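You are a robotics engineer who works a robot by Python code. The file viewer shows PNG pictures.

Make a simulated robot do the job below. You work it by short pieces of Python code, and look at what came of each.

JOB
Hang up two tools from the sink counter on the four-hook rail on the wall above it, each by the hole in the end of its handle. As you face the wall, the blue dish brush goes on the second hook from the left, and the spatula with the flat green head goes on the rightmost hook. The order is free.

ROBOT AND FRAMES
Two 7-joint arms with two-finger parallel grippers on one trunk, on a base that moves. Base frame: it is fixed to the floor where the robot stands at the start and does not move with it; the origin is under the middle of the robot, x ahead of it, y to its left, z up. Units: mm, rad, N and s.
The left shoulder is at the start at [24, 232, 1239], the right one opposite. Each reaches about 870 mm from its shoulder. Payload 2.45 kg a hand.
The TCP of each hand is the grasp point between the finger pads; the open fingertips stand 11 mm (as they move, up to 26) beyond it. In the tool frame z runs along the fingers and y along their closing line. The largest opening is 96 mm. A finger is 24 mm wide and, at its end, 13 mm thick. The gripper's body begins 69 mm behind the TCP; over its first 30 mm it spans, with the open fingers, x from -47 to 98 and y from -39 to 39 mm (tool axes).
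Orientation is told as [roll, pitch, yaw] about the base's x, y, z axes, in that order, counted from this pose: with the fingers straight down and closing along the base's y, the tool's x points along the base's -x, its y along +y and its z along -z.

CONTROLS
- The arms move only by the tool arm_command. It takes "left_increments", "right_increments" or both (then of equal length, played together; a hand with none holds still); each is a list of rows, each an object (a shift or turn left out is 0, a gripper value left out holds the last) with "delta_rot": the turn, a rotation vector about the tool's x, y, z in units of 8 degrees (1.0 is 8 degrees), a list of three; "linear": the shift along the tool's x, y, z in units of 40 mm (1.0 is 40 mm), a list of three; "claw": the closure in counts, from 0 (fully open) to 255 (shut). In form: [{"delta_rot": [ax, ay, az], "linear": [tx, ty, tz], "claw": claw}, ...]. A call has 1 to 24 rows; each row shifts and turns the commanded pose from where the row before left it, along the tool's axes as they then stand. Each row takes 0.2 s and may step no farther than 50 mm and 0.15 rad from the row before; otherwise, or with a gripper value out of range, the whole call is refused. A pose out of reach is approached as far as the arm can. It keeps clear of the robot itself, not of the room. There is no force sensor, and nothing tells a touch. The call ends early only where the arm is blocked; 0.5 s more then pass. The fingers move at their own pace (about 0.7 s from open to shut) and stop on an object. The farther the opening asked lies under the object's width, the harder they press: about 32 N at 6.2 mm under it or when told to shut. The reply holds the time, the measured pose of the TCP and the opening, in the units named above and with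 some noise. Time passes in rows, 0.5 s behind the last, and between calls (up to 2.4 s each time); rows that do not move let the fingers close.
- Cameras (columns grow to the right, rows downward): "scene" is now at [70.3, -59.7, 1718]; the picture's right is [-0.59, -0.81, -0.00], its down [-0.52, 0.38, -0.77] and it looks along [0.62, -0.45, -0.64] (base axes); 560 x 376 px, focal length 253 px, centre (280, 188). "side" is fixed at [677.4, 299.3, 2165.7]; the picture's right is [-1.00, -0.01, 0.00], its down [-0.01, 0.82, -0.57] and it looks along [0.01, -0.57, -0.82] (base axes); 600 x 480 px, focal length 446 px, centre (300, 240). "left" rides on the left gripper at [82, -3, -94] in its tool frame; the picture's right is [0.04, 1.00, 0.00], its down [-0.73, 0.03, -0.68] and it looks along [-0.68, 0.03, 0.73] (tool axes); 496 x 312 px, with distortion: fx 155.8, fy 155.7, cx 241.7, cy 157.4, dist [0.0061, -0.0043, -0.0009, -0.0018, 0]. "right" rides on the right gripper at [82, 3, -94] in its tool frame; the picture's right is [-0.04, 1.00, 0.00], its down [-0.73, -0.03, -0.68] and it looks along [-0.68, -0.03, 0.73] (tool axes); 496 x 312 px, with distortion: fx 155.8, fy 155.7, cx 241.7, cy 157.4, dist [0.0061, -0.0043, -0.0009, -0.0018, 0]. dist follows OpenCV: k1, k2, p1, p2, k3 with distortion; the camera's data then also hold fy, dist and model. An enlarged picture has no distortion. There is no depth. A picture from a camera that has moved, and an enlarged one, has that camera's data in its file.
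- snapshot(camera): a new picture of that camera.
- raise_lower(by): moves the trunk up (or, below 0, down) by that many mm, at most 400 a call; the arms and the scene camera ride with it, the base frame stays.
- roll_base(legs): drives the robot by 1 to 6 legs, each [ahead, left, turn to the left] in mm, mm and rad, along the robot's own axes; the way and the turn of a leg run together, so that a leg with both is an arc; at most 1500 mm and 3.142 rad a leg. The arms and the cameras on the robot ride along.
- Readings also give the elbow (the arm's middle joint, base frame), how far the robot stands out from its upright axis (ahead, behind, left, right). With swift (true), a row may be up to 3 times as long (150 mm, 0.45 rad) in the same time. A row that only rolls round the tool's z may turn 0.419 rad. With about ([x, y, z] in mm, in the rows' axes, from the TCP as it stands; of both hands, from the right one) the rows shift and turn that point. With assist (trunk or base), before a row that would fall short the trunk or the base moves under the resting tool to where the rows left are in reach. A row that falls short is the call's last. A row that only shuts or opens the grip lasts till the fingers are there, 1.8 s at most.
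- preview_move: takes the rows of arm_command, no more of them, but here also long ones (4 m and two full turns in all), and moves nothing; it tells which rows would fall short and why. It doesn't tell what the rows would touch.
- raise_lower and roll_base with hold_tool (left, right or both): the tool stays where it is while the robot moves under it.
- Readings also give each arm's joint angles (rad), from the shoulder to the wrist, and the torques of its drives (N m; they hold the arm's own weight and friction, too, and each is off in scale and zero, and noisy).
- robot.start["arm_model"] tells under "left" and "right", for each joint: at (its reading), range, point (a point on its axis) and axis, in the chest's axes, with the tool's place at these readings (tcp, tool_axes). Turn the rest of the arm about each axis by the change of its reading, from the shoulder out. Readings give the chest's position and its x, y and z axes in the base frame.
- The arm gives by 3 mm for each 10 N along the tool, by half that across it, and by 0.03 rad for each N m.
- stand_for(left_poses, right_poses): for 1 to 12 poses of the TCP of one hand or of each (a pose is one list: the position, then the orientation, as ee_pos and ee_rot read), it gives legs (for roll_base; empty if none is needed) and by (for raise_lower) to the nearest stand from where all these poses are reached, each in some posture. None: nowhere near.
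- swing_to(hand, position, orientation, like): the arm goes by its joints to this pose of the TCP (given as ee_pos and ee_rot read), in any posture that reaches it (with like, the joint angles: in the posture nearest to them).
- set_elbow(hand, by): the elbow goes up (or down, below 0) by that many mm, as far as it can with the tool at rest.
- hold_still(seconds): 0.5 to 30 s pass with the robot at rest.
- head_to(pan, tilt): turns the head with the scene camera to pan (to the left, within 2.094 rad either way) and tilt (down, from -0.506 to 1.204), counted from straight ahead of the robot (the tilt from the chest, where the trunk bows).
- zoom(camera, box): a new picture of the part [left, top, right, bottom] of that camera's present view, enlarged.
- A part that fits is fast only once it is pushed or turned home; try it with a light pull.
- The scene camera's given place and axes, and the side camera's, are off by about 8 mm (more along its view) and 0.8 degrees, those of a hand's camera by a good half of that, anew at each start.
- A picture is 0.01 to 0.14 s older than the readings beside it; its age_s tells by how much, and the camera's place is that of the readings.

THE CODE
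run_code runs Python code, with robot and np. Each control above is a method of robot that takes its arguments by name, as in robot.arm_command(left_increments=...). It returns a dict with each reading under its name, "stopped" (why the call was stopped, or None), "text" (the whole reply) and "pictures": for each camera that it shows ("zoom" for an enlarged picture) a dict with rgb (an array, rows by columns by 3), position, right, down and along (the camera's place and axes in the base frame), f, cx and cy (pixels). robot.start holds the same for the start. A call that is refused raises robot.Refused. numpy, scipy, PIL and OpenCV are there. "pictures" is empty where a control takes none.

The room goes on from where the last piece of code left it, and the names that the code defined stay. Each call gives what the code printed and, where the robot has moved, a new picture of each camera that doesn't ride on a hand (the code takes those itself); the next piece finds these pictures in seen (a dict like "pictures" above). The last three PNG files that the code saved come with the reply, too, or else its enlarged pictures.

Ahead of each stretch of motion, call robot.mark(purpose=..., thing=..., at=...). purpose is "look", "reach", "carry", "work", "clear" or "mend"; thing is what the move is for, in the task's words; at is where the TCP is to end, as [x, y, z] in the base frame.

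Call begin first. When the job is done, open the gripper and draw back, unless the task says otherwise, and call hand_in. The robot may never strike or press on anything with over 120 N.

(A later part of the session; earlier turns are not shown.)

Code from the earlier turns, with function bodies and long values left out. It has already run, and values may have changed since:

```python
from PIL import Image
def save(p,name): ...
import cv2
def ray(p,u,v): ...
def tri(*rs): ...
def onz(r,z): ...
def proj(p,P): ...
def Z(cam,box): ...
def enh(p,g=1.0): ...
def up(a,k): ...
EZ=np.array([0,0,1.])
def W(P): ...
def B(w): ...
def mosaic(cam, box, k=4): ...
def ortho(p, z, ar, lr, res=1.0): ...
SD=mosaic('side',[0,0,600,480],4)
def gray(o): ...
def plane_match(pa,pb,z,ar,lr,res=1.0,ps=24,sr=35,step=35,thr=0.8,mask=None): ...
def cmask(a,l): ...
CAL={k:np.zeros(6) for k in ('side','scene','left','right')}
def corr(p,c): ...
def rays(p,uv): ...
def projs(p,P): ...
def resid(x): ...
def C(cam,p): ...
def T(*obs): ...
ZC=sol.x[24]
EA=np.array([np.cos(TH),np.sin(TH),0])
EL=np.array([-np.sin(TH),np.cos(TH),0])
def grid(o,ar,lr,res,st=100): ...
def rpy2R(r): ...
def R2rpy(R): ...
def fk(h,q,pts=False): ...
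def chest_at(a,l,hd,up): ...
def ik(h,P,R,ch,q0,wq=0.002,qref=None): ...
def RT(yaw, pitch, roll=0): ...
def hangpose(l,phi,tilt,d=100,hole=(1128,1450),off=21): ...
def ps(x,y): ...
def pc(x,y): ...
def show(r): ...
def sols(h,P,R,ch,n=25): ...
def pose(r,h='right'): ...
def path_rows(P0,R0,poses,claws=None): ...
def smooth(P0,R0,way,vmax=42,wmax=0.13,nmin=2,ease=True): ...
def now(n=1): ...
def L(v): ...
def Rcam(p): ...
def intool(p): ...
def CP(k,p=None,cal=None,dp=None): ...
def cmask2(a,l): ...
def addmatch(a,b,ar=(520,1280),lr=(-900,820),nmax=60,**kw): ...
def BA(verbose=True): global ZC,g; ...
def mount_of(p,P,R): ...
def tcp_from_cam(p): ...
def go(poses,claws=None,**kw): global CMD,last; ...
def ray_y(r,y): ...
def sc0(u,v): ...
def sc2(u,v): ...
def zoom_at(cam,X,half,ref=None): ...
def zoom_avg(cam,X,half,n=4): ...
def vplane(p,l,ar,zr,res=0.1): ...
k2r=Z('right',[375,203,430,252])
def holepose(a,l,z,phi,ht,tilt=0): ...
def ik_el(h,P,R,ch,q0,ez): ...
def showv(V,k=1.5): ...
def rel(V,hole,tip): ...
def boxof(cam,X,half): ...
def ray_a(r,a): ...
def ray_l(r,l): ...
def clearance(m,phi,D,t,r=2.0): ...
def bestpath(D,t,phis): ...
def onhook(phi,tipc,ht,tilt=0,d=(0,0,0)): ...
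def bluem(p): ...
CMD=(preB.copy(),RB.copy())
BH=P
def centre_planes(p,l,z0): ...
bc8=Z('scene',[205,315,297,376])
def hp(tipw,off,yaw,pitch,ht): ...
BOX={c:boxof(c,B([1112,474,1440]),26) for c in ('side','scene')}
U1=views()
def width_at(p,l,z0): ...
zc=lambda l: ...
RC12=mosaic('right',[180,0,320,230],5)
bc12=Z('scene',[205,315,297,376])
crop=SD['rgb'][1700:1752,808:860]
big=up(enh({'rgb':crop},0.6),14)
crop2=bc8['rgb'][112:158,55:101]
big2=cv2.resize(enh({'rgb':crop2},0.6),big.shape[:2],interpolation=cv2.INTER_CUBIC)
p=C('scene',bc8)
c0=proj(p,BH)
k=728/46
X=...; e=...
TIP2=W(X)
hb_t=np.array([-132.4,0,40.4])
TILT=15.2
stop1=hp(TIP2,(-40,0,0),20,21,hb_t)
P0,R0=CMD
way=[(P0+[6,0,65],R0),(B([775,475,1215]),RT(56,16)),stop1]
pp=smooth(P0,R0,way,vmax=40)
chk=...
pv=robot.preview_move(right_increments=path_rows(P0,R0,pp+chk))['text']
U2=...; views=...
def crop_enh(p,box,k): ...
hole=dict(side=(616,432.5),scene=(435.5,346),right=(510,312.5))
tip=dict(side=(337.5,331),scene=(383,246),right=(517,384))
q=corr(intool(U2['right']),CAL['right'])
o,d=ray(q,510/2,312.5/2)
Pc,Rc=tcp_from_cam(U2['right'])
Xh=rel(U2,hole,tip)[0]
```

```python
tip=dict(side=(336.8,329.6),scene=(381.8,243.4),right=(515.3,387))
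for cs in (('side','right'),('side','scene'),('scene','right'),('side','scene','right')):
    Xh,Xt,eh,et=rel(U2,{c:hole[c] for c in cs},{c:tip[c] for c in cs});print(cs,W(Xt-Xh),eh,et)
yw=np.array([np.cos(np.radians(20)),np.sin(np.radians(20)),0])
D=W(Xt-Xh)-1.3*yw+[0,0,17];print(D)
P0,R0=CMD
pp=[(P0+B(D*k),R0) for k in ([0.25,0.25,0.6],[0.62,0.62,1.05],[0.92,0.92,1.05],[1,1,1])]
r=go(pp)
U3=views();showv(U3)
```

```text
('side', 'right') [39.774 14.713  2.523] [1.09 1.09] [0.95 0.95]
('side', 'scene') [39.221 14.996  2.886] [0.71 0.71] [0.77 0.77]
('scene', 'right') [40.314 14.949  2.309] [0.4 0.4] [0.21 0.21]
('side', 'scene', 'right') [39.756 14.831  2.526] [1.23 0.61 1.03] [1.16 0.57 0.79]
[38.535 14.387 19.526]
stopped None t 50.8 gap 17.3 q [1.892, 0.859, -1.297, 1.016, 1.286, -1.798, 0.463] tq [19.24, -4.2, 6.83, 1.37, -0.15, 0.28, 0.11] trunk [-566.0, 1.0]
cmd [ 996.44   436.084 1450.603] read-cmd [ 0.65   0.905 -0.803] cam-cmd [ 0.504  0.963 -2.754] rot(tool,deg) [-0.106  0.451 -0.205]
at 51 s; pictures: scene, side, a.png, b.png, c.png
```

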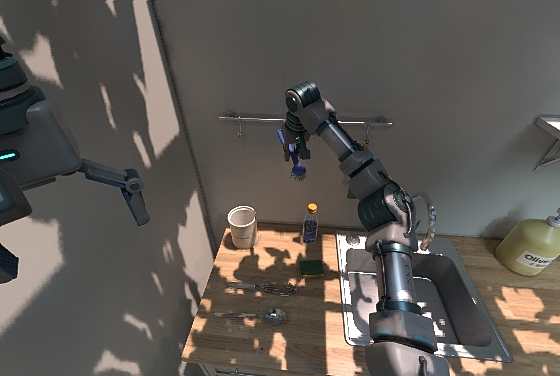

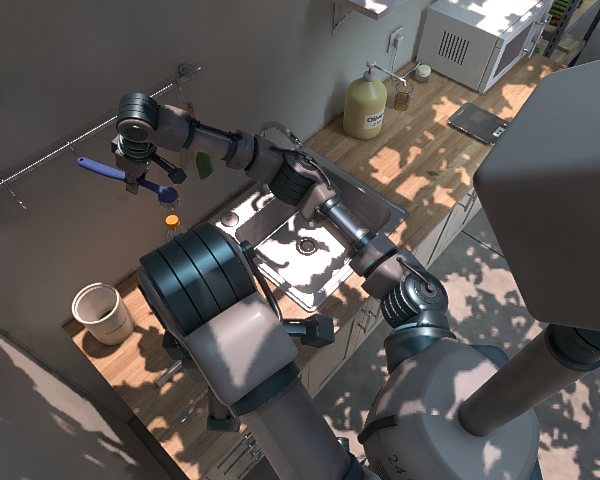

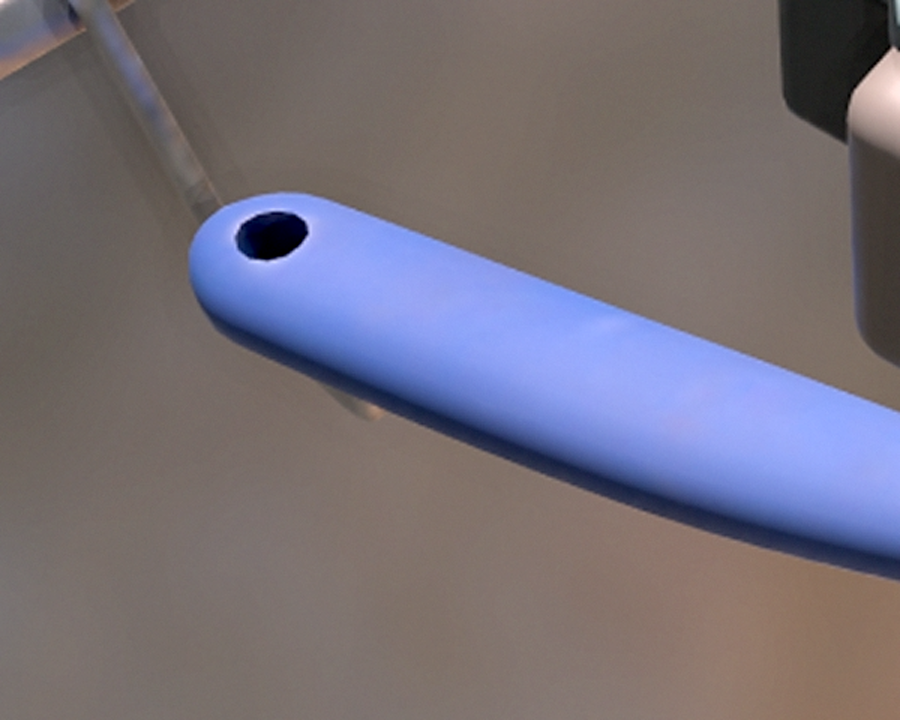

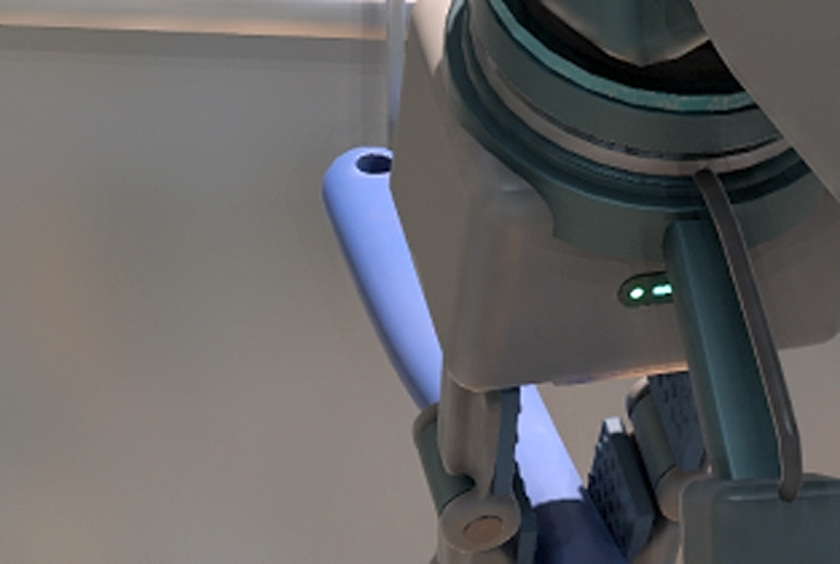

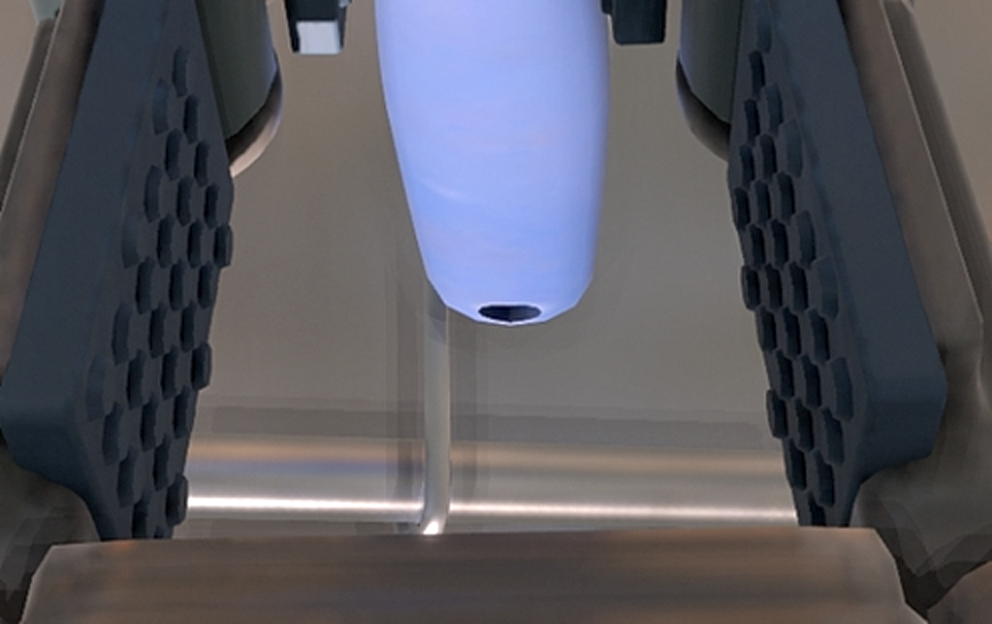

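```python
def prof_shift(a,b):
    a=np.gradient(cv2.GaussianBlur(a.astype(np.float32)[:,None],(1,0),0,sigmaY=1)[:,0]);b=np.gradient(cv2.GaussianBlur(b.astype(np.float32)[:,None],(1,0),0,sigmaY=1)[:,0])
    x=np.arange(len(a));ss=np.arange(-8,8,0.1)
    return ss[np.argmax([np.dot(a[8:-8],np.interp(x+s_,x,b)[8:-8]) for s_ in ss])]
A=U2['scene']['rgb'].mean(2);Bq=U3['scene']['rgb'].mean(2)
dv=prof_shift(A[0:60,100:200].mean(1),Bq[0:60,100:200].mean(1));du=prof_shift(A[35:55,225:275].mean(0),Bq[35:55,225:275].mean(0));print('scene shift',du,dv)
Xt=tri(ray(C('side',U2['side']),336.8/1.5,329.6/1.5),ray(C('scene',U2['scene']),381.8/1.5,243.4/1.5))[0]
Xh,e=tri(ray(C('side',U2['side']),272/1.5,235.5/1.5),ray(C('scene',U2['scene']),375.5/1.5-du,163/1.5-dv));print('side+scene hole-tip',W(Xh-Xt),e)
# hand camera: fix its sideways error on the shank, as seen at the two stops
for V,sh,hw in ((U2,((460,350),(463,520)),1086.4),(U3,((436,360),(439,480)),1125)):
    q=C('right',V['right']);print('shank',[ray_a(ray(q,u_/2,v_/2),1155.2) for u_,v_ in sh],'hole',ray_a(ray(q,510/2,312.5/2),hw))
print('tip U2',ray_a(ray(C('right',U2['right']),515.3/2,387/2),1126.2))
for dl in (-1,-.5,0,.5,1,1.5):
    t=ray_l(ray(C('side',U2['side']),336.8/1.5,329.6/1.5),482.5);h=ray_l(ray(C('side',U2['side']),272/1.5,235.5/1.5),482.5+dl);print(dl,h-t)
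for dz in (16,16.5,17,17.5,18):
    t=W(onz(ray(C('side',U2['side']),336.8/1.5,329.6/1.5),1440));h=W(onz(ray(C('side',U2['side']),272/1.5,235.5/1.5),1440+dz));print(dz,h-t)
```

```text
scene shift 0.999999999999968 -1.0000000000000249
side+scene hole-tip [-1.182  1.553 19.171] [0.6943348073098083, 0.6943348073099719]
shank [array([1155.2  ,  483.566, 1428.861]), array([1155.2  ,  483.547, 1457.007])] hole [1086.4    468.696 1437.567]
shank [array([1155.2  ,  483.143, 1457.38 ]), array([1155.2  ,  483.392, 1474.673])] hole [1125.     484.488 1456.606]
tip U2 [1126.2    483.312 1440.204]
-1 [ 9.732 -1.     9.658]
-0.5 [ 7.621 -0.5   11.467]
0 [ 5.509  0.    13.277]
0.5 [ 3.398  0.5   15.087]
1 [ 1.287  1.    16.896]
1.5 [-0.825  1.5   18.706]
16 [ 2.437  0.734 16.   ]
16.5 [ 1.854  0.872 16.5  ]
17 [ 1.27  1.01 17.  ]
17.5 [ 0.687  1.149 17.5  ]
18 [ 0.103  1.287 18.   ]
at 51 s; pictures: none, as the robot has not moved
```

```python
g3=U3['right']['rgb'].astype(float).mean(2)
for c0 in (130,290,350):
    pr=g3[195:266,c0:c0+25].mean(1);print(c0,np.round(pr[::2]))
q=C('right',U3['right'])
for uv in ((142,220),(302,223.5),(362,225)):
    print(ray_a(ray(q,*uv),1164.2))
print(ray_a(ray(q,255,156.25),1125.2))
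# the same edge in the side-on hand view taken earlier, with its tip
q=C('right',k2r)
print('k2r tip',ray_l(ray(q,(1386-893)/1.8,186/1.8),482.6),'rail low',ray_a(ray(q,(1000-893)/1.8,390/1.8),1164.2),'rail top',ray_a(ray(q,(1000-893)/1.8,462/1.8),1164.2))
```

```text
130 [ 88.  88.  82.  83.  83.  73.  74.  75.  75.  75.  76.  80.  86.  94.
 105. 113. 111. 106. 102. 101. 102. 104. 103. 103. 104. 112. 128. 186.
 255. 213. 118.  86.  85.  64.  66.  70.]
290 [ 93.  93.  94.  94.  92.  90.  90.  84.  81.  82.  81.  83.  83.  81.
  86.  90.  98. 107. 109. 104.  96.  92.  96. 101. 105. 104. 106. 110.
 127. 175. 208. 146.  95.  85.  82.  67.]
350 [ 90.  90.  91.  91.  92.  90.  88.  89.  82.  80.  81.  82.  82.  83.
  82.  86.  90.  99. 107. 105. 100.  92.  91.  94.  99. 101. 103. 105.
 112. 135. 181. 178. 120.  88.  83.  74.]
[1164.2    461.987 1468.314]
[1164.2    513.521 1467.852]
[1164.2    534.317 1467.724]
[1125.2   484.56 1456.56]
k2r tip [1125.603  482.6   1439.285] rail low [1164.2    429.187 1469.579] rail top [1164.2    423.948 1481.237]
at 51 s; pictures: none, as the robot has not moved
```

```python
off_now=np.array([-1.0,1.5,18.9]);P0,R0=CMD
tgt=np.array([-1.22,-0.44,15.0])
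r=go([(P0+B((tgt-off_now)*[0.8,0.8,0.5]),R0),(P0+B(tgt-off_now),R0)])
U4=views();showv(U4)
```

```text
stopped None t 51.7 gap 17.3 q [1.883, 0.871, -1.295, 1.033, 1.29, -1.796, 0.469] tq [19.11, -4.92, 6.87, 0.91, -0.33, 0.52, 0.03] trunk [-566.0, 1.0]
cmd [ 996.22   434.144 1446.703] read-cmd [-0.476  0.01  -1.003] cam-cmd [ 0.19   1.063 -0.951] rot(tool,deg) [-0.117  0.396 -0.05 ]
at 52 s; pictures: scene, side, a.png, b.png, c.png
```

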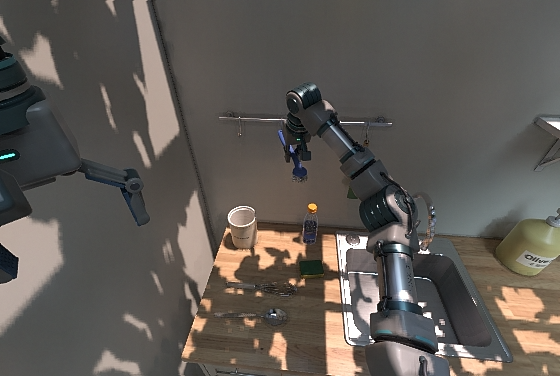

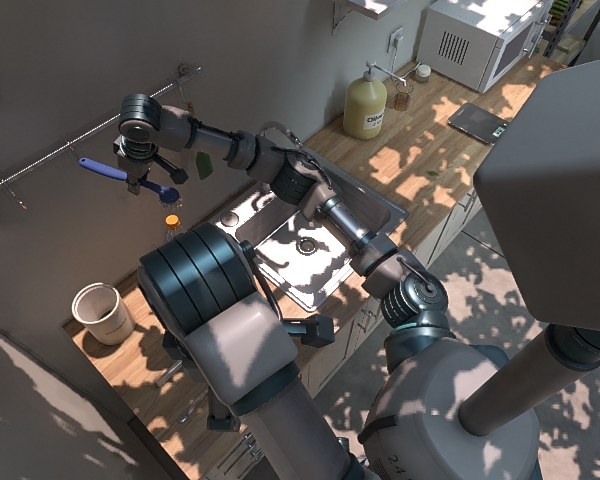

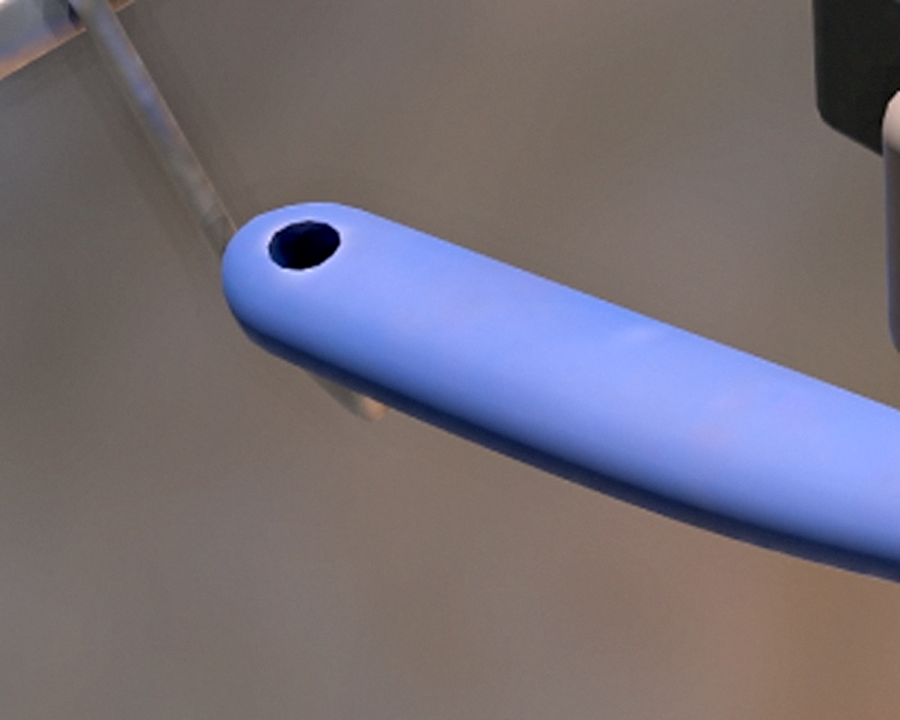

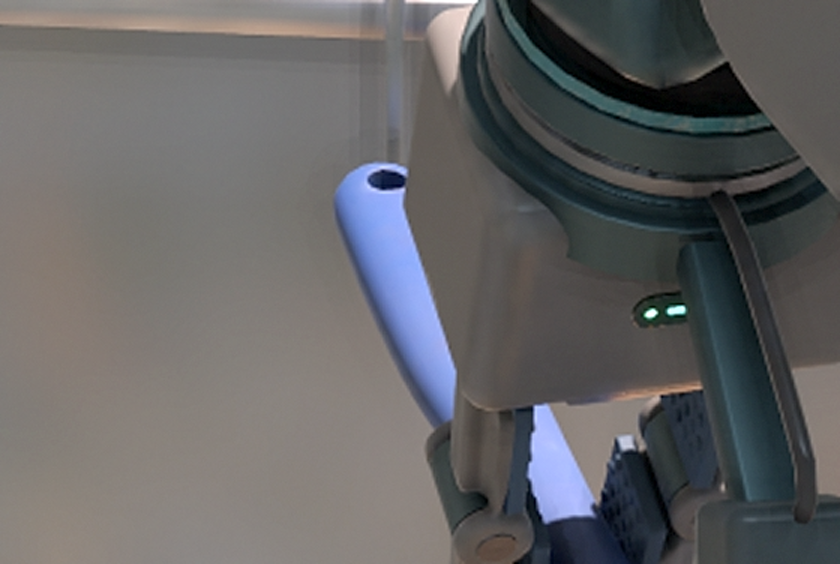

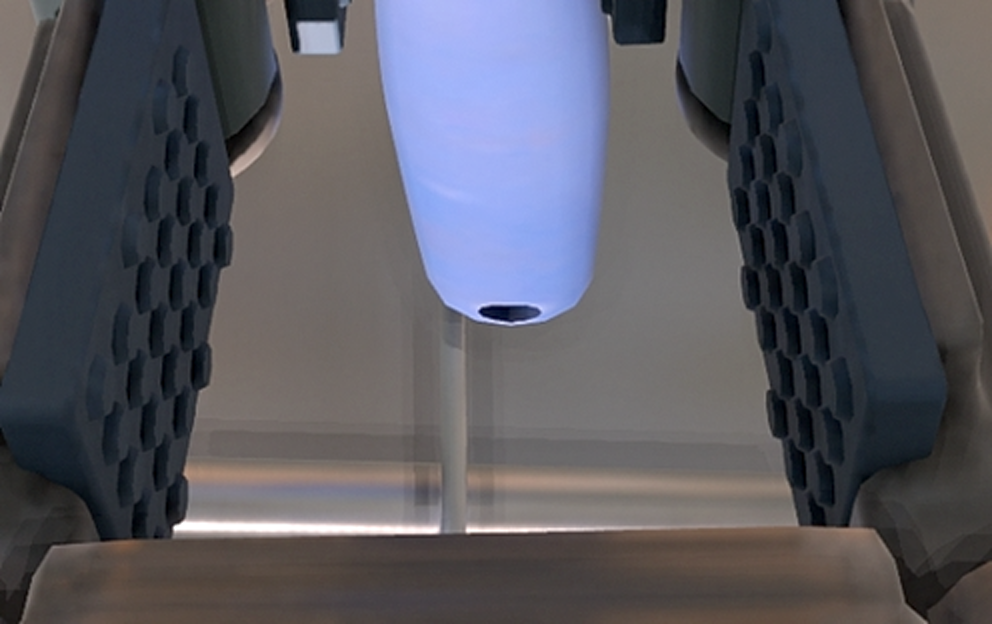

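```python
Bq=U4['scene']['rgb'].mean(2)
dv=prof_shift(A[0:60,100:200].mean(1),Bq[0:60,100:200].mean(1));du=prof_shift(A[35:75,228:275].mean(0),Bq[35:75,228:275].mean(0));print('scene shift',du,dv)
Xh,e=tri(ray(C('side',U2['side']),304.5/1.5,245/1.5),ray(C('scene',U2['scene']),388.5/1.5-du,179.5/1.5-dv));o4=W(Xh-Xt);print('side+scene hole-tip',o4,e)
q=C('right',U4['right']);sh=[ray_a(ray(q,u_/2,v_/2),1155.2) for u_,v_ in ((452.5,370),(454.5,500))];h=ray_a(ray(q,255,156.25),1125);print(sh,h,'dl',h[1]-np.mean(sh,0)[1]+0.25)
for dz in (14.5,15,15.5):
    t=W(onz(ray(C('side',U2['side']),336.8/1.5,329.6/1.5),1440));h_=W(onz(ray(C('side',U2['side']),304.5/1.5,245/1.5),1440+dz));print(dz,h_-t)
if np.linalg.norm(o4[:2]-tgt[:2])<1.0:
    P0,R0=CMD
    pp=[(P0+B(np.array(o)-o4),R0) for o in ([-1.2,-0.44,12],[-0.9,-0.37,7.5],[-0.6,-0.3,3],[-0.35,-0.23,-1.0])]
    r=go(pp);U5=views();showv(U5)
```

```text
scene shift -2.842170943040401e-14 -1.0000000000000249
side+scene hole-tip [-1.127 -1.481 15.32 ] [0.5849107732046211, 0.5849107732046789]
[array([1155.2  ,  483.629, 1456.725]), array([1155.2  ,  483.603, 1475.414])] [1125.     482.47  1454.545] dl -0.8960867086186681
14.5 [-0.38  -1.561 14.5  ]
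15 [-0.96  -1.421 15.   ]
15.5 [-1.541 -1.282 15.5  ]
at 52 s; pictures: none, as the robot has not moved
```

```python
o4=np.array([-1.1,-1.15,15.2]);P0,R0=CMD
pp=[(P0+B(np.array(o)-o4),R0) for o in ([-1.2,-0.44,12.5],[-0.9,-0.37,8],[-0.6,-0.3,3],[-0.35,-0.23,-1.0])]
r=go(pp);U5=views();showv(U5)
```

```text
stopped None t 52.9 gap 17.3 q [1.85, 0.888, -1.29, 1.066, 1.29, -1.772, 0.487] tq [19.58, -4.07, 7.11, 1.05, -0.24, 0.37, 0.05] trunk [-566.0, 1.0]
cmd [ 996.97   435.064 1430.503] read-cmd [-0.095  1.865 -0.003] cam-cmd [0.816 0.365 0.511] rot(tool,deg) [-0.008  0.315 -0.156]
at 53 s; pictures: scene, side, a.png, b.png, c.png
```

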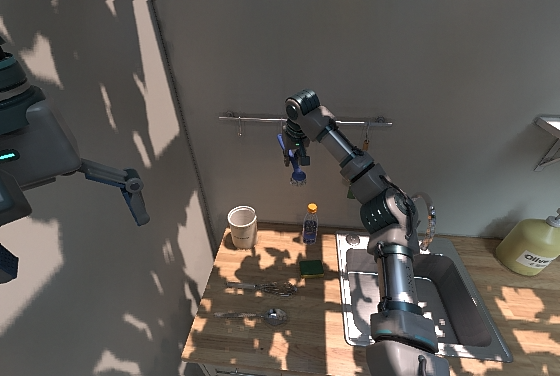

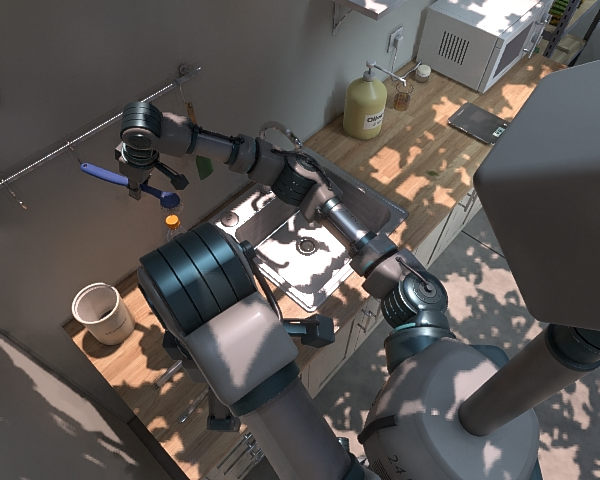

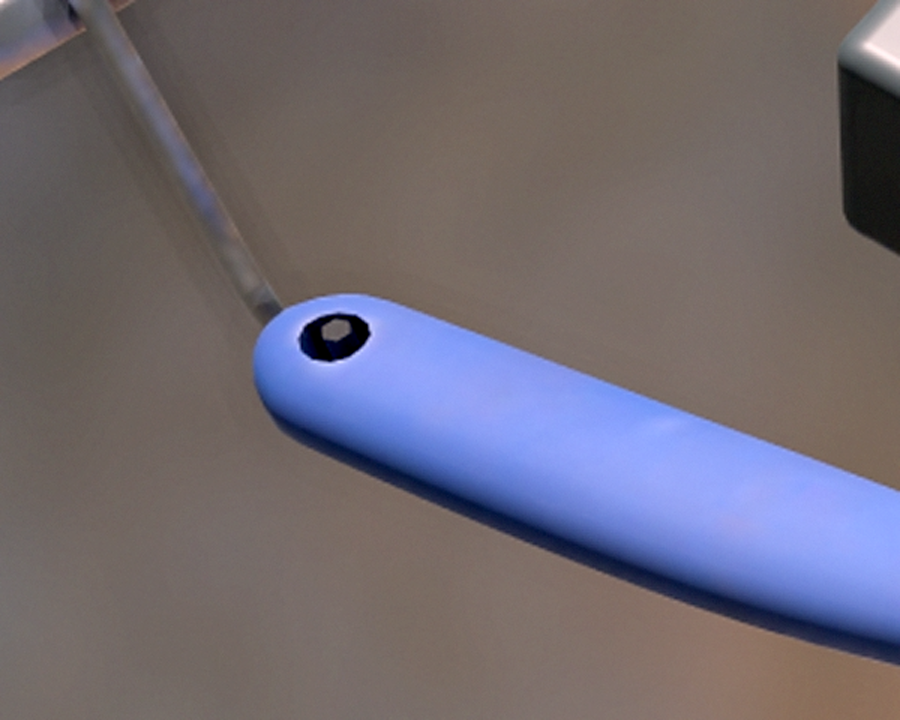

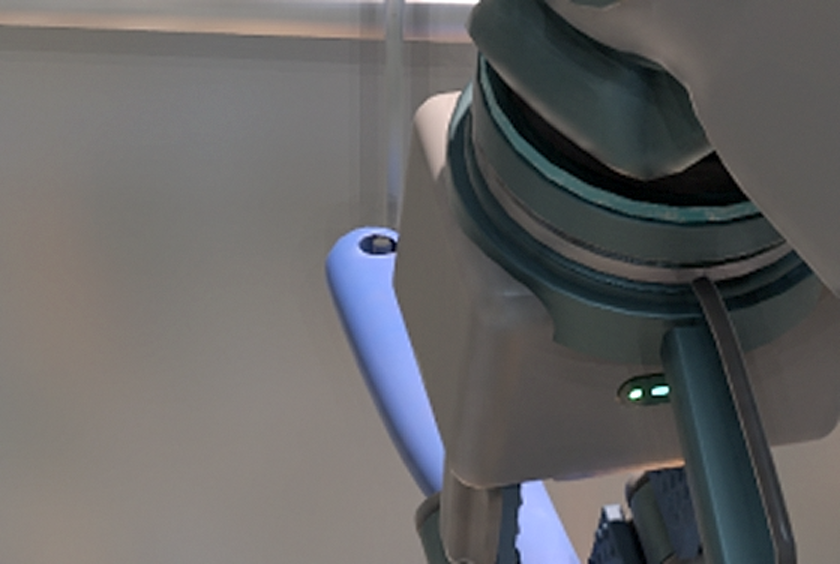

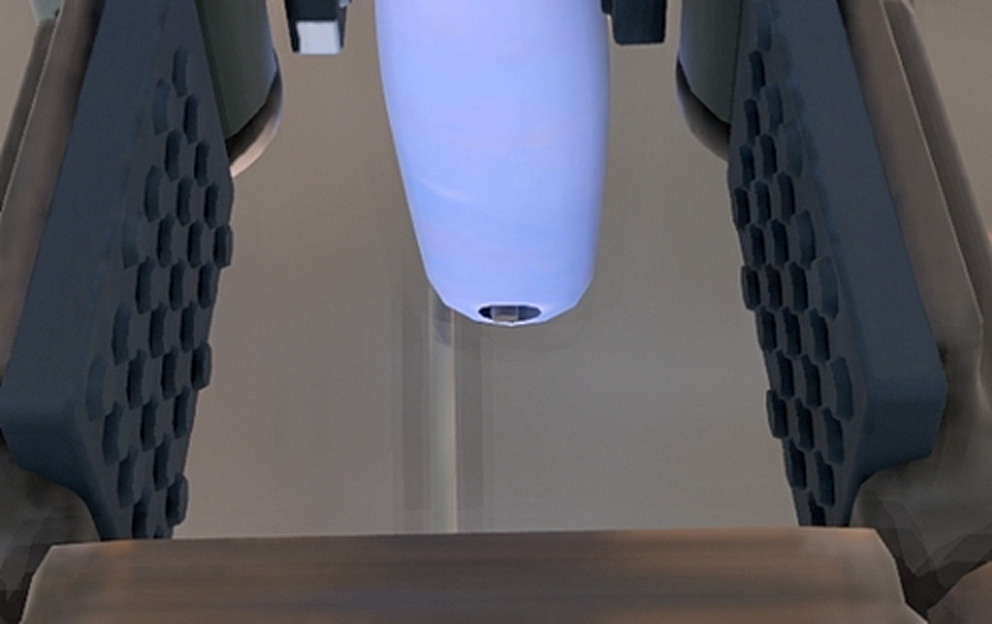

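```python
Xh,Xt5,eh,et=rel(U5,dict(side=(335,337),right=(510,312.5),scene=(379.5,244)),dict(side=(336.7,330),right=(505,322),scene=(381,239.5)));o5=W(Xh-Xt5);print(o5,eh,et)
for o in bestpath(8.3,12.5,[6,10,15,20,25,30,37,45,52,60,68,75,82,88]): print(o[0],round(o[1],2),o[2])
ax_t=np.array([np.sin(np.radians(TILT)),0,np.cos(np.radians(TILT))])
hbm=hb_t+6.3*ax_t
TIPB=W(CMD[0]+CMD[1]@hb_t)-o5;print(TIPB,'middle now',W(CMD[0]+CMD[1]@hbm)-TIPB)
tabB=np.array([[6,0.3,-7.3],[10,0.5,-8.8],[15,0.8,-10.5],[22,1.5,-12.3],[30,2.2,-13.5],[37,2.95,-14.5],[45,3.8,-15.3],[52,4.65,-16.1],[60,5.7,-16.9],[68,7.2,-17.7],[75,9,-18.3],[82,11.5,-18.9],[88,14,-19.6]])
def onB(phi,yaw=0,d=(0,0,0)):
    a=np.interp(phi,tabB[:,0],tabB[:,1]);z=np.interp(phi,tabB[:,0],tabB[:,2])
    R=RT(yaw,phi+TILT);return B(TIPB+[a,0,z]+np.array(d))-R@hbm,R
seqB=[(7,16),(9.5,10),(13,5),(18,1.5),(24,0),(30,0),(36,0),(41,0),(45,0)]
pp=[onB(*s_) for s_ in seqB]
pv=robot.preview_move(right_increments=path_rows(*CMD,pp+[onB(p_) for p_ in (52,60,68,75,82,88)]))['text'];print(pv)
if 'every row' in pv and np.linalg.norm(o5-[-0.35,-0.23,-1])<2:
    r=go(pp);U6=views();showv(U6)
```

```text
[ 0.269  0.572 -1.249] [0.7  0.14 0.75] [0.56 0.31 0.87]
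6 1.76 [ 0.444 -8.127]
10 1.49 [ 0.594 -9.324]
15 1.1 [  0.931 -10.45 ]
20 0.82 [  1.252 -11.526]
25 0.54 [  1.627 -12.228]
30 0.34 [  2.134 -13.019]
37 0.09 [  2.81  -14.042]
45 -0.04 [  3.777 -15.262]
52 -0.02 [  5.026 -16.251]
60 0.22 [  6.029 -16.885]
68 0.58 [  7.381 -17.677]
75 0.98 [  8.538 -18.22 ]
82 1.47 [ 20.251 -19.097]
88 1.96 [ 20.29 -18.9 ]
[1126.458  481.719 1441.484] middle now [ 0.868  0.79  -7.517]
every row is in reach
stopped None t 55.1 gap 17.3 q [1.616, 0.993, -1.513, 1.581, 0.571, -1.4, 1.361] tq [18.3, -1.98, 9.05, 0.49, -0.55, 0.18, -0.06] trunk [-566.0, 1.0]
cmd [1024.946  481.719 1335.824] read-cmd [ 1.489 -0.543 -1.124] cam-cmd [ 1.807  0.511 -1.427] rot(tool,deg) [0.028 0.067 0.013]
at 55 s; pictures: scene, side, a.png, b.png, c.png
```

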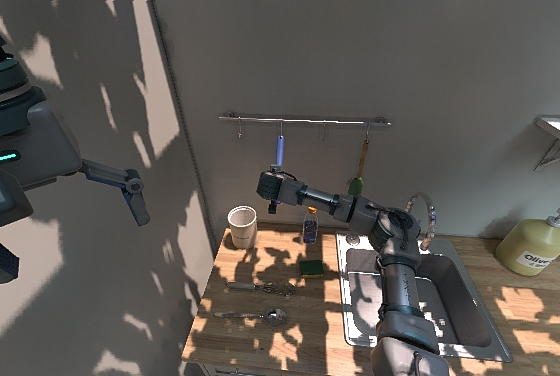

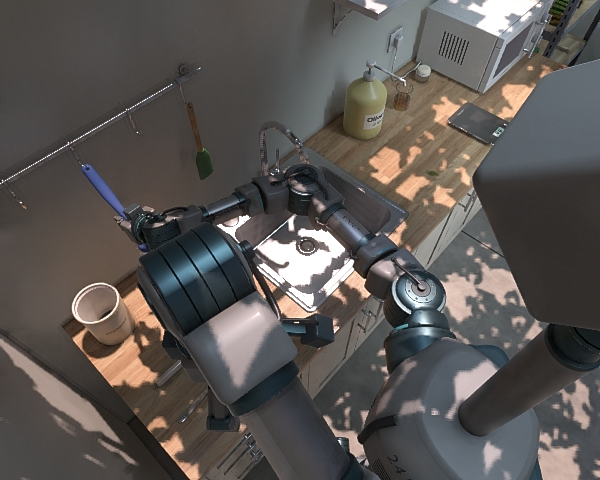

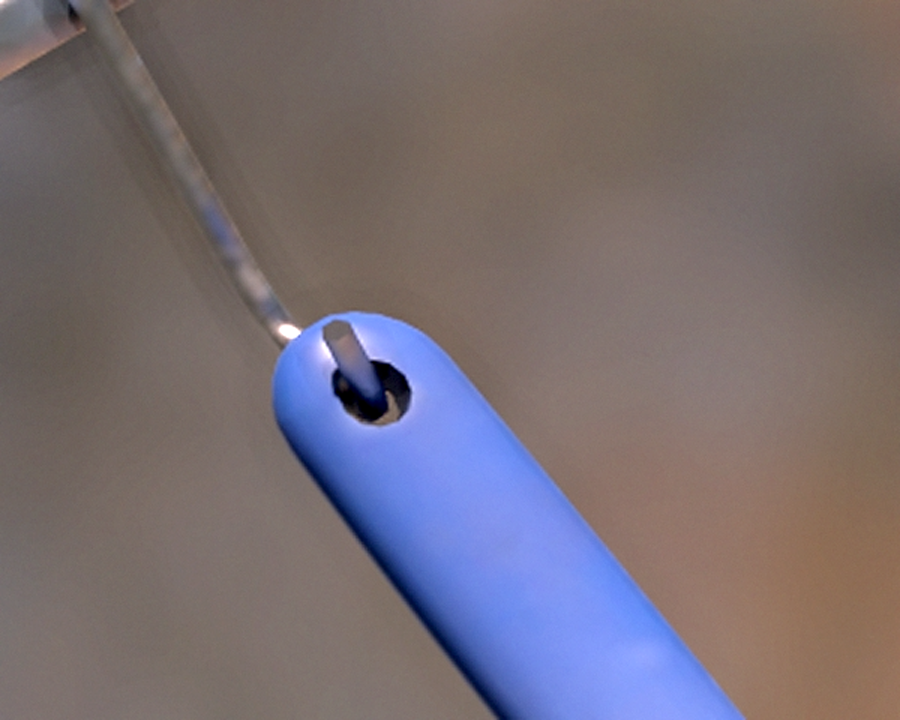

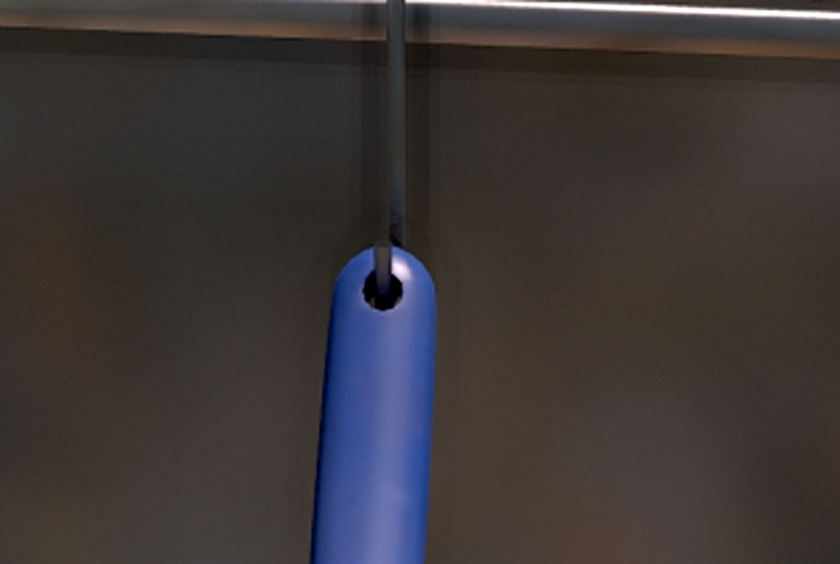

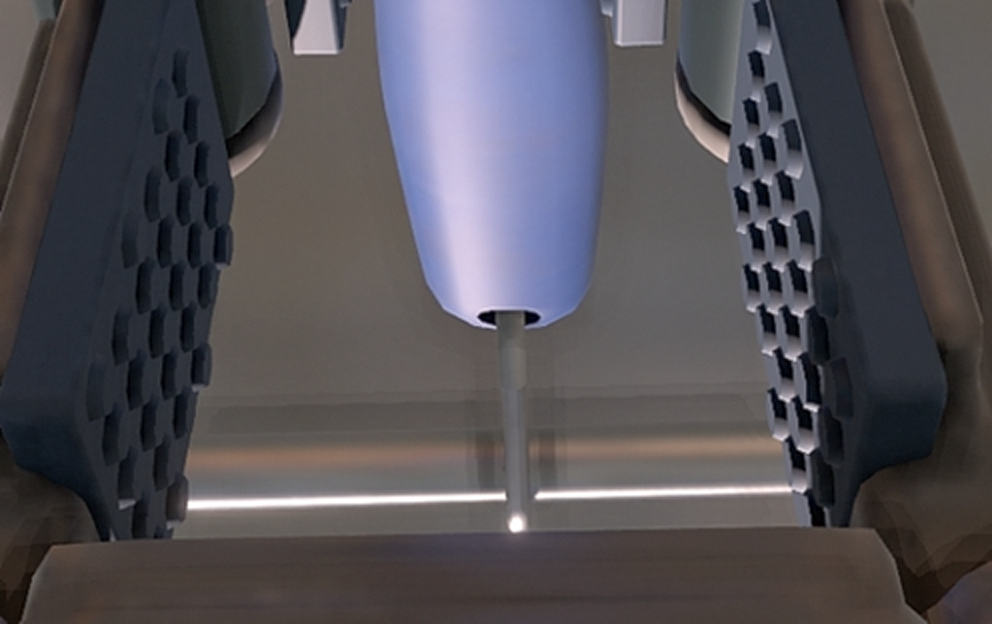

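```python
Xh,Xt6,eh,et=rel(U6,dict(side=(372,392.5),right=(509.5,317.5),scene=(382.5,289.5)),dict(side=(336.7,330),right=(514.5,388),scene=(382,243.5)));o6=W(Xh-Xt6);print(o6,eh,et)
m=o6+6.3*np.array([.707,0,-.707]);err=m-np.array([3.8,0,-15.3]);print('middle',m,err)
dcor=-np.clip(err,-1,1)*0.7
pp=[onB(p_,0,dcor) for p_ in (48,53,59,66,73,80,86,89)]
r=go(pp);U7=views();showv(U7)
```

```text
[ -0.515  -0.112 -11.012] [0.69 0.07 0.67] [0.94 0.27 0.79]
middle [  3.939  -0.112 -15.466] [ 0.139 -0.112 -0.166]
stopped None t 57.1 gap 16.9 q [1.325, 0.801, -1.648, 1.059, -0.476, -1.127, 2.054] tq [20.41, 1.87, 7.26, -0.71, -0.83, -0.49, 0.04] trunk [-566.0, 1.0]
cmd [1127.374  481.798 1283.845] read-cmd [-0.543 -0.585 -0.145] cam-cmd [-1.042  1.466 -0.193] rot(tool,deg) [-0.009  0.197  0.164]
at 57 s; pictures: scene, side, a.png, b.png, c.png
```

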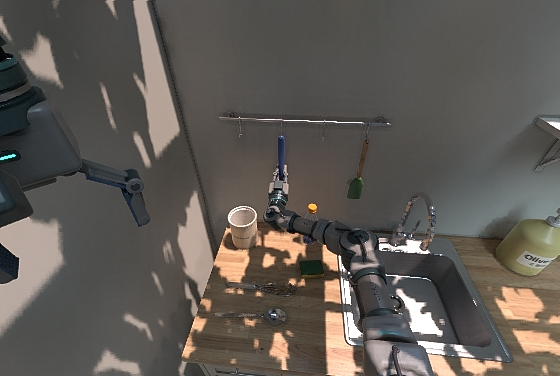

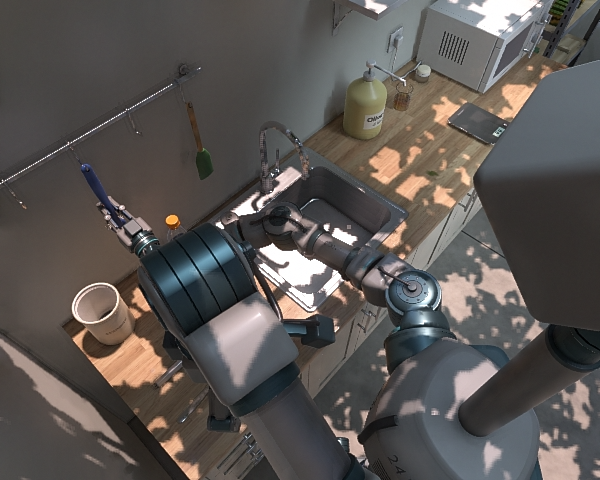

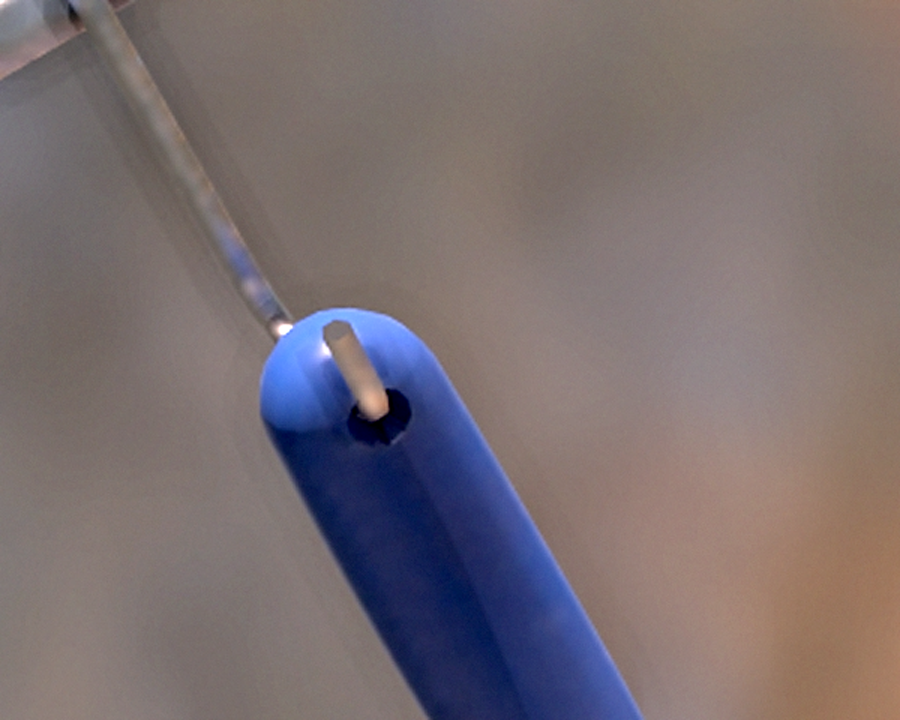

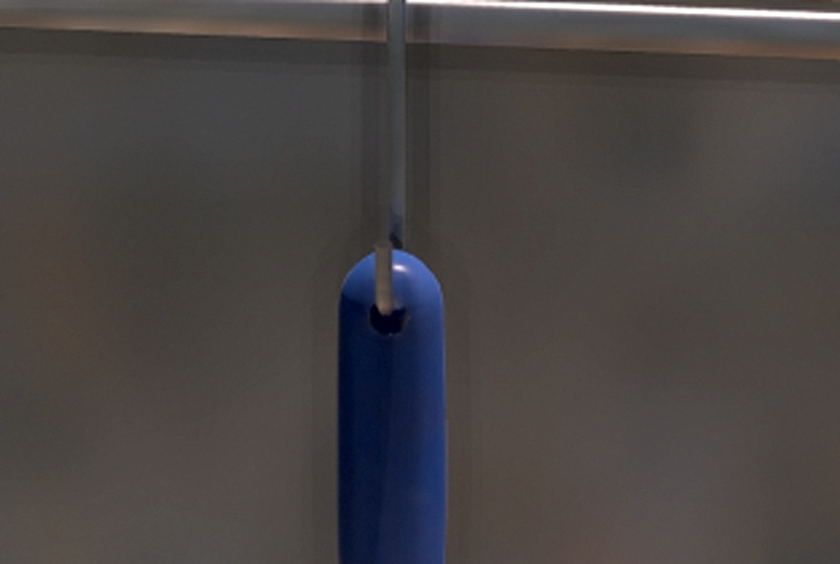

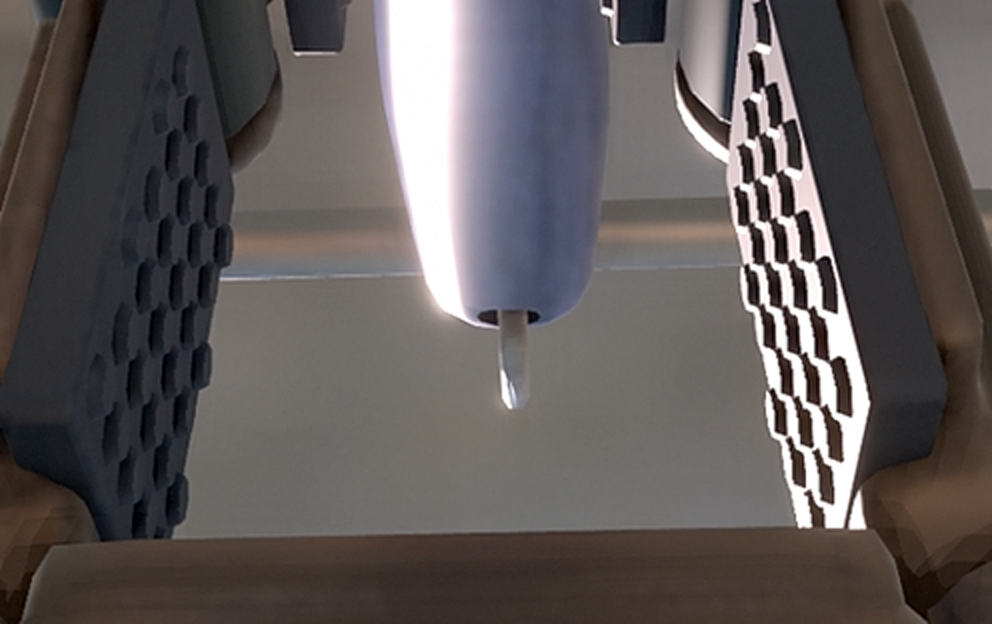

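```python
P0,R0=CMD
back=P0-EA*170
robot.mark(purpose='clear',thing='blue dish brush',at=L(back))
pp=[(P0,R0)]+[(P0-EA*s_,R0) for s_ in (18,50,90,130,158,170)]
r=go(pp,[115,80,0,0,0,0,0])
za=Z('side',[0,50,240,250]);zb=Z('scene',[205,95,405,225]);zc=robot.snapshot(camera='right')['pictures']['right']
Image.fromarray(up(enh(za,.8),1.7)).save('a.png');Image.fromarray(up(enh(zb,.8),1.8)).save('b.png');Image.fromarray(up(zc['rgb'],2)).save('c.png')
```

```text
stopped None t 59.2 gap 95.5 q [1.304, 0.988, -1.703, 1.791, -0.469, -1.651, 1.873] tq [16.58, 0.97, 8.99, 0.52, -1.27, -0.52, 0.08] trunk [-566.0, 1.0]
cmd [ 957.374  481.798 1283.845] read-cmd [ 0.019 -2.239 -1.445] cam-cmd [ 1.99  -0.808 -1.315] rot(tool,deg) [-0.047 -0.028  0.193]
at 59 s; pictures: scene, side, a.png, b.png, c.png
```

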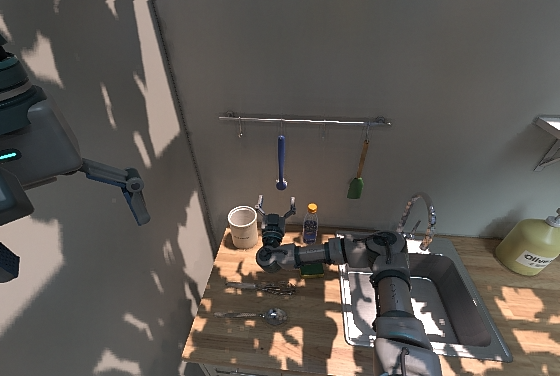

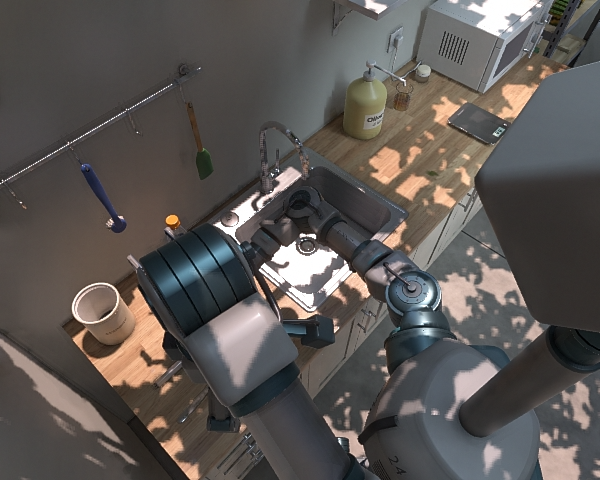

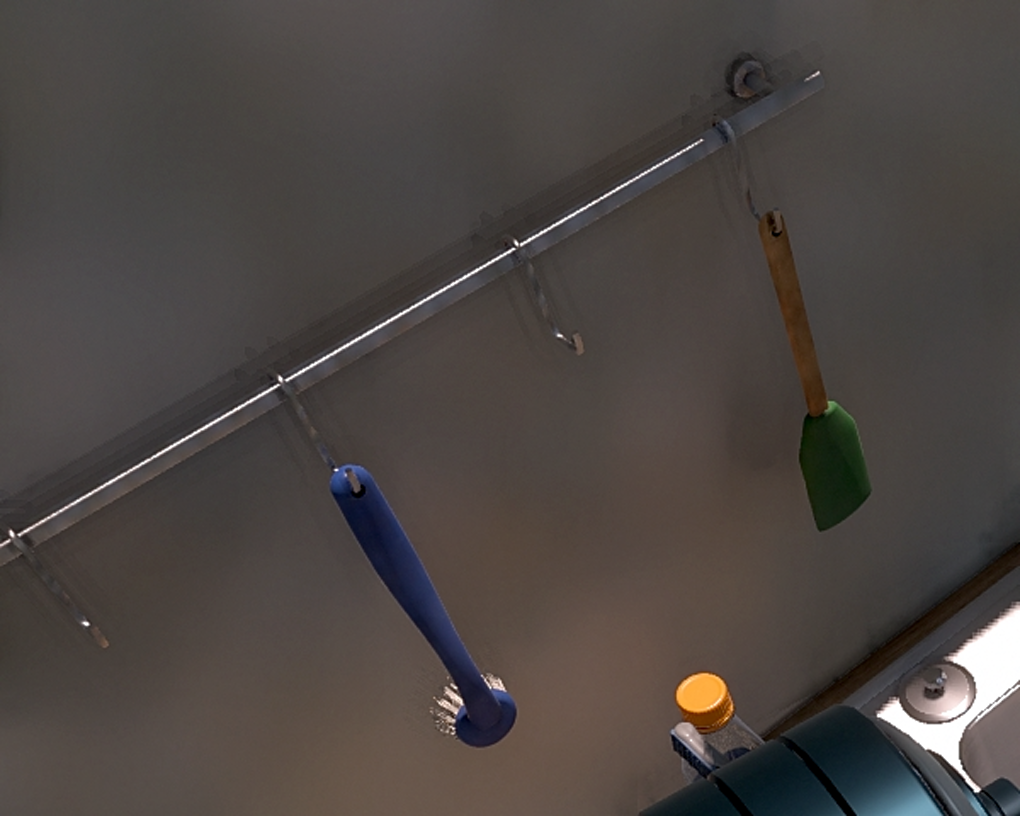

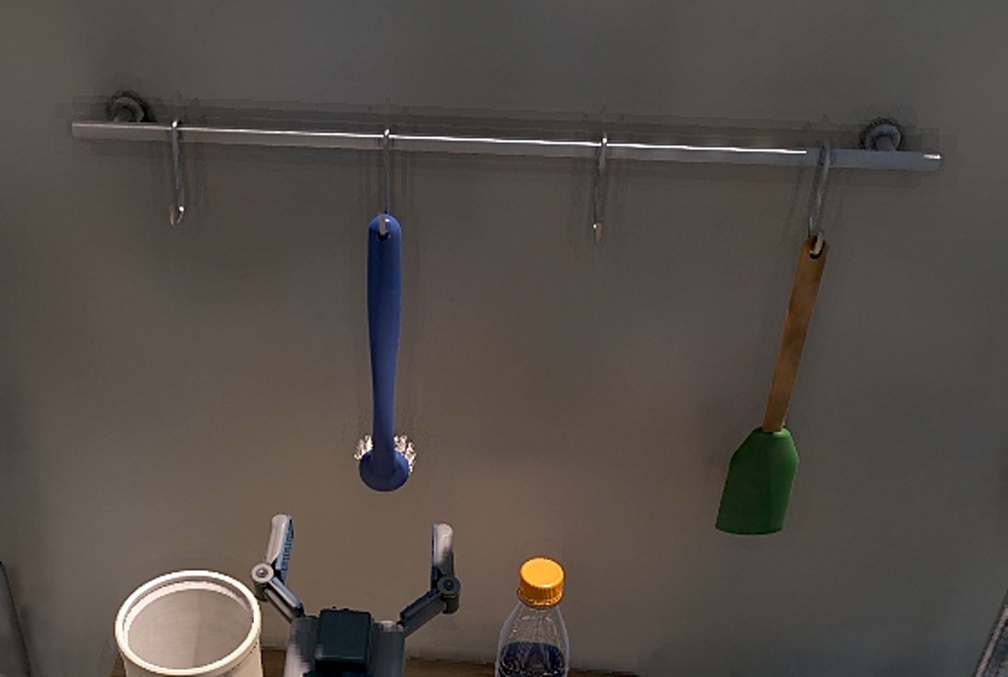

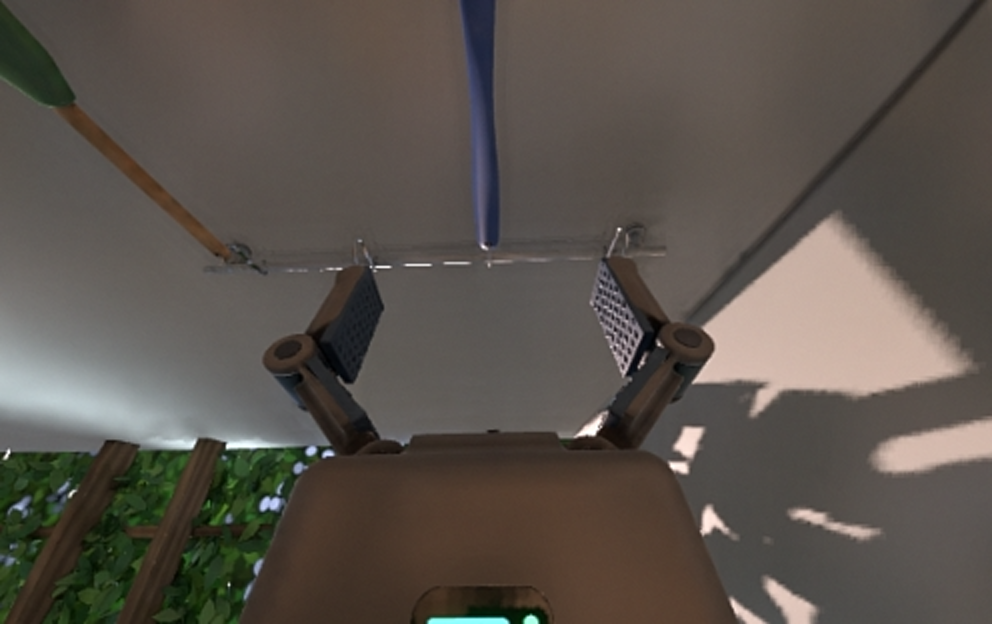

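```python
r=robot.hold_still(seconds=1.0)
zb2=Z('scene',[205,95,405,225])
for p in (zb,zb2):
    m=bluem({'rgb':p['rgb'][100:280,180:250]});print(np.array(np.nonzero(m)).mean(1))
SD9=mosaic('side',[0,0,600,480],2);SC9=mosaic('scene',[150,150,560,376],3)
o1=ortho(CP('SD'),ZC,(560,1300),(-900,800),1.5);o2=ortho(C('scene',SC9),ZC,(560,1300),(-900,800),1.5);o3=ortho(C('side',SD9),ZC,(560,1300),(-900,800),1.5)
Image.fromarray(np.vstack([o1,o2,o3])).save('a.png')
```

```text
[93.873 33.171]
[93.927 33.022]
at 60 s; pictures: scene, side, a.png
```

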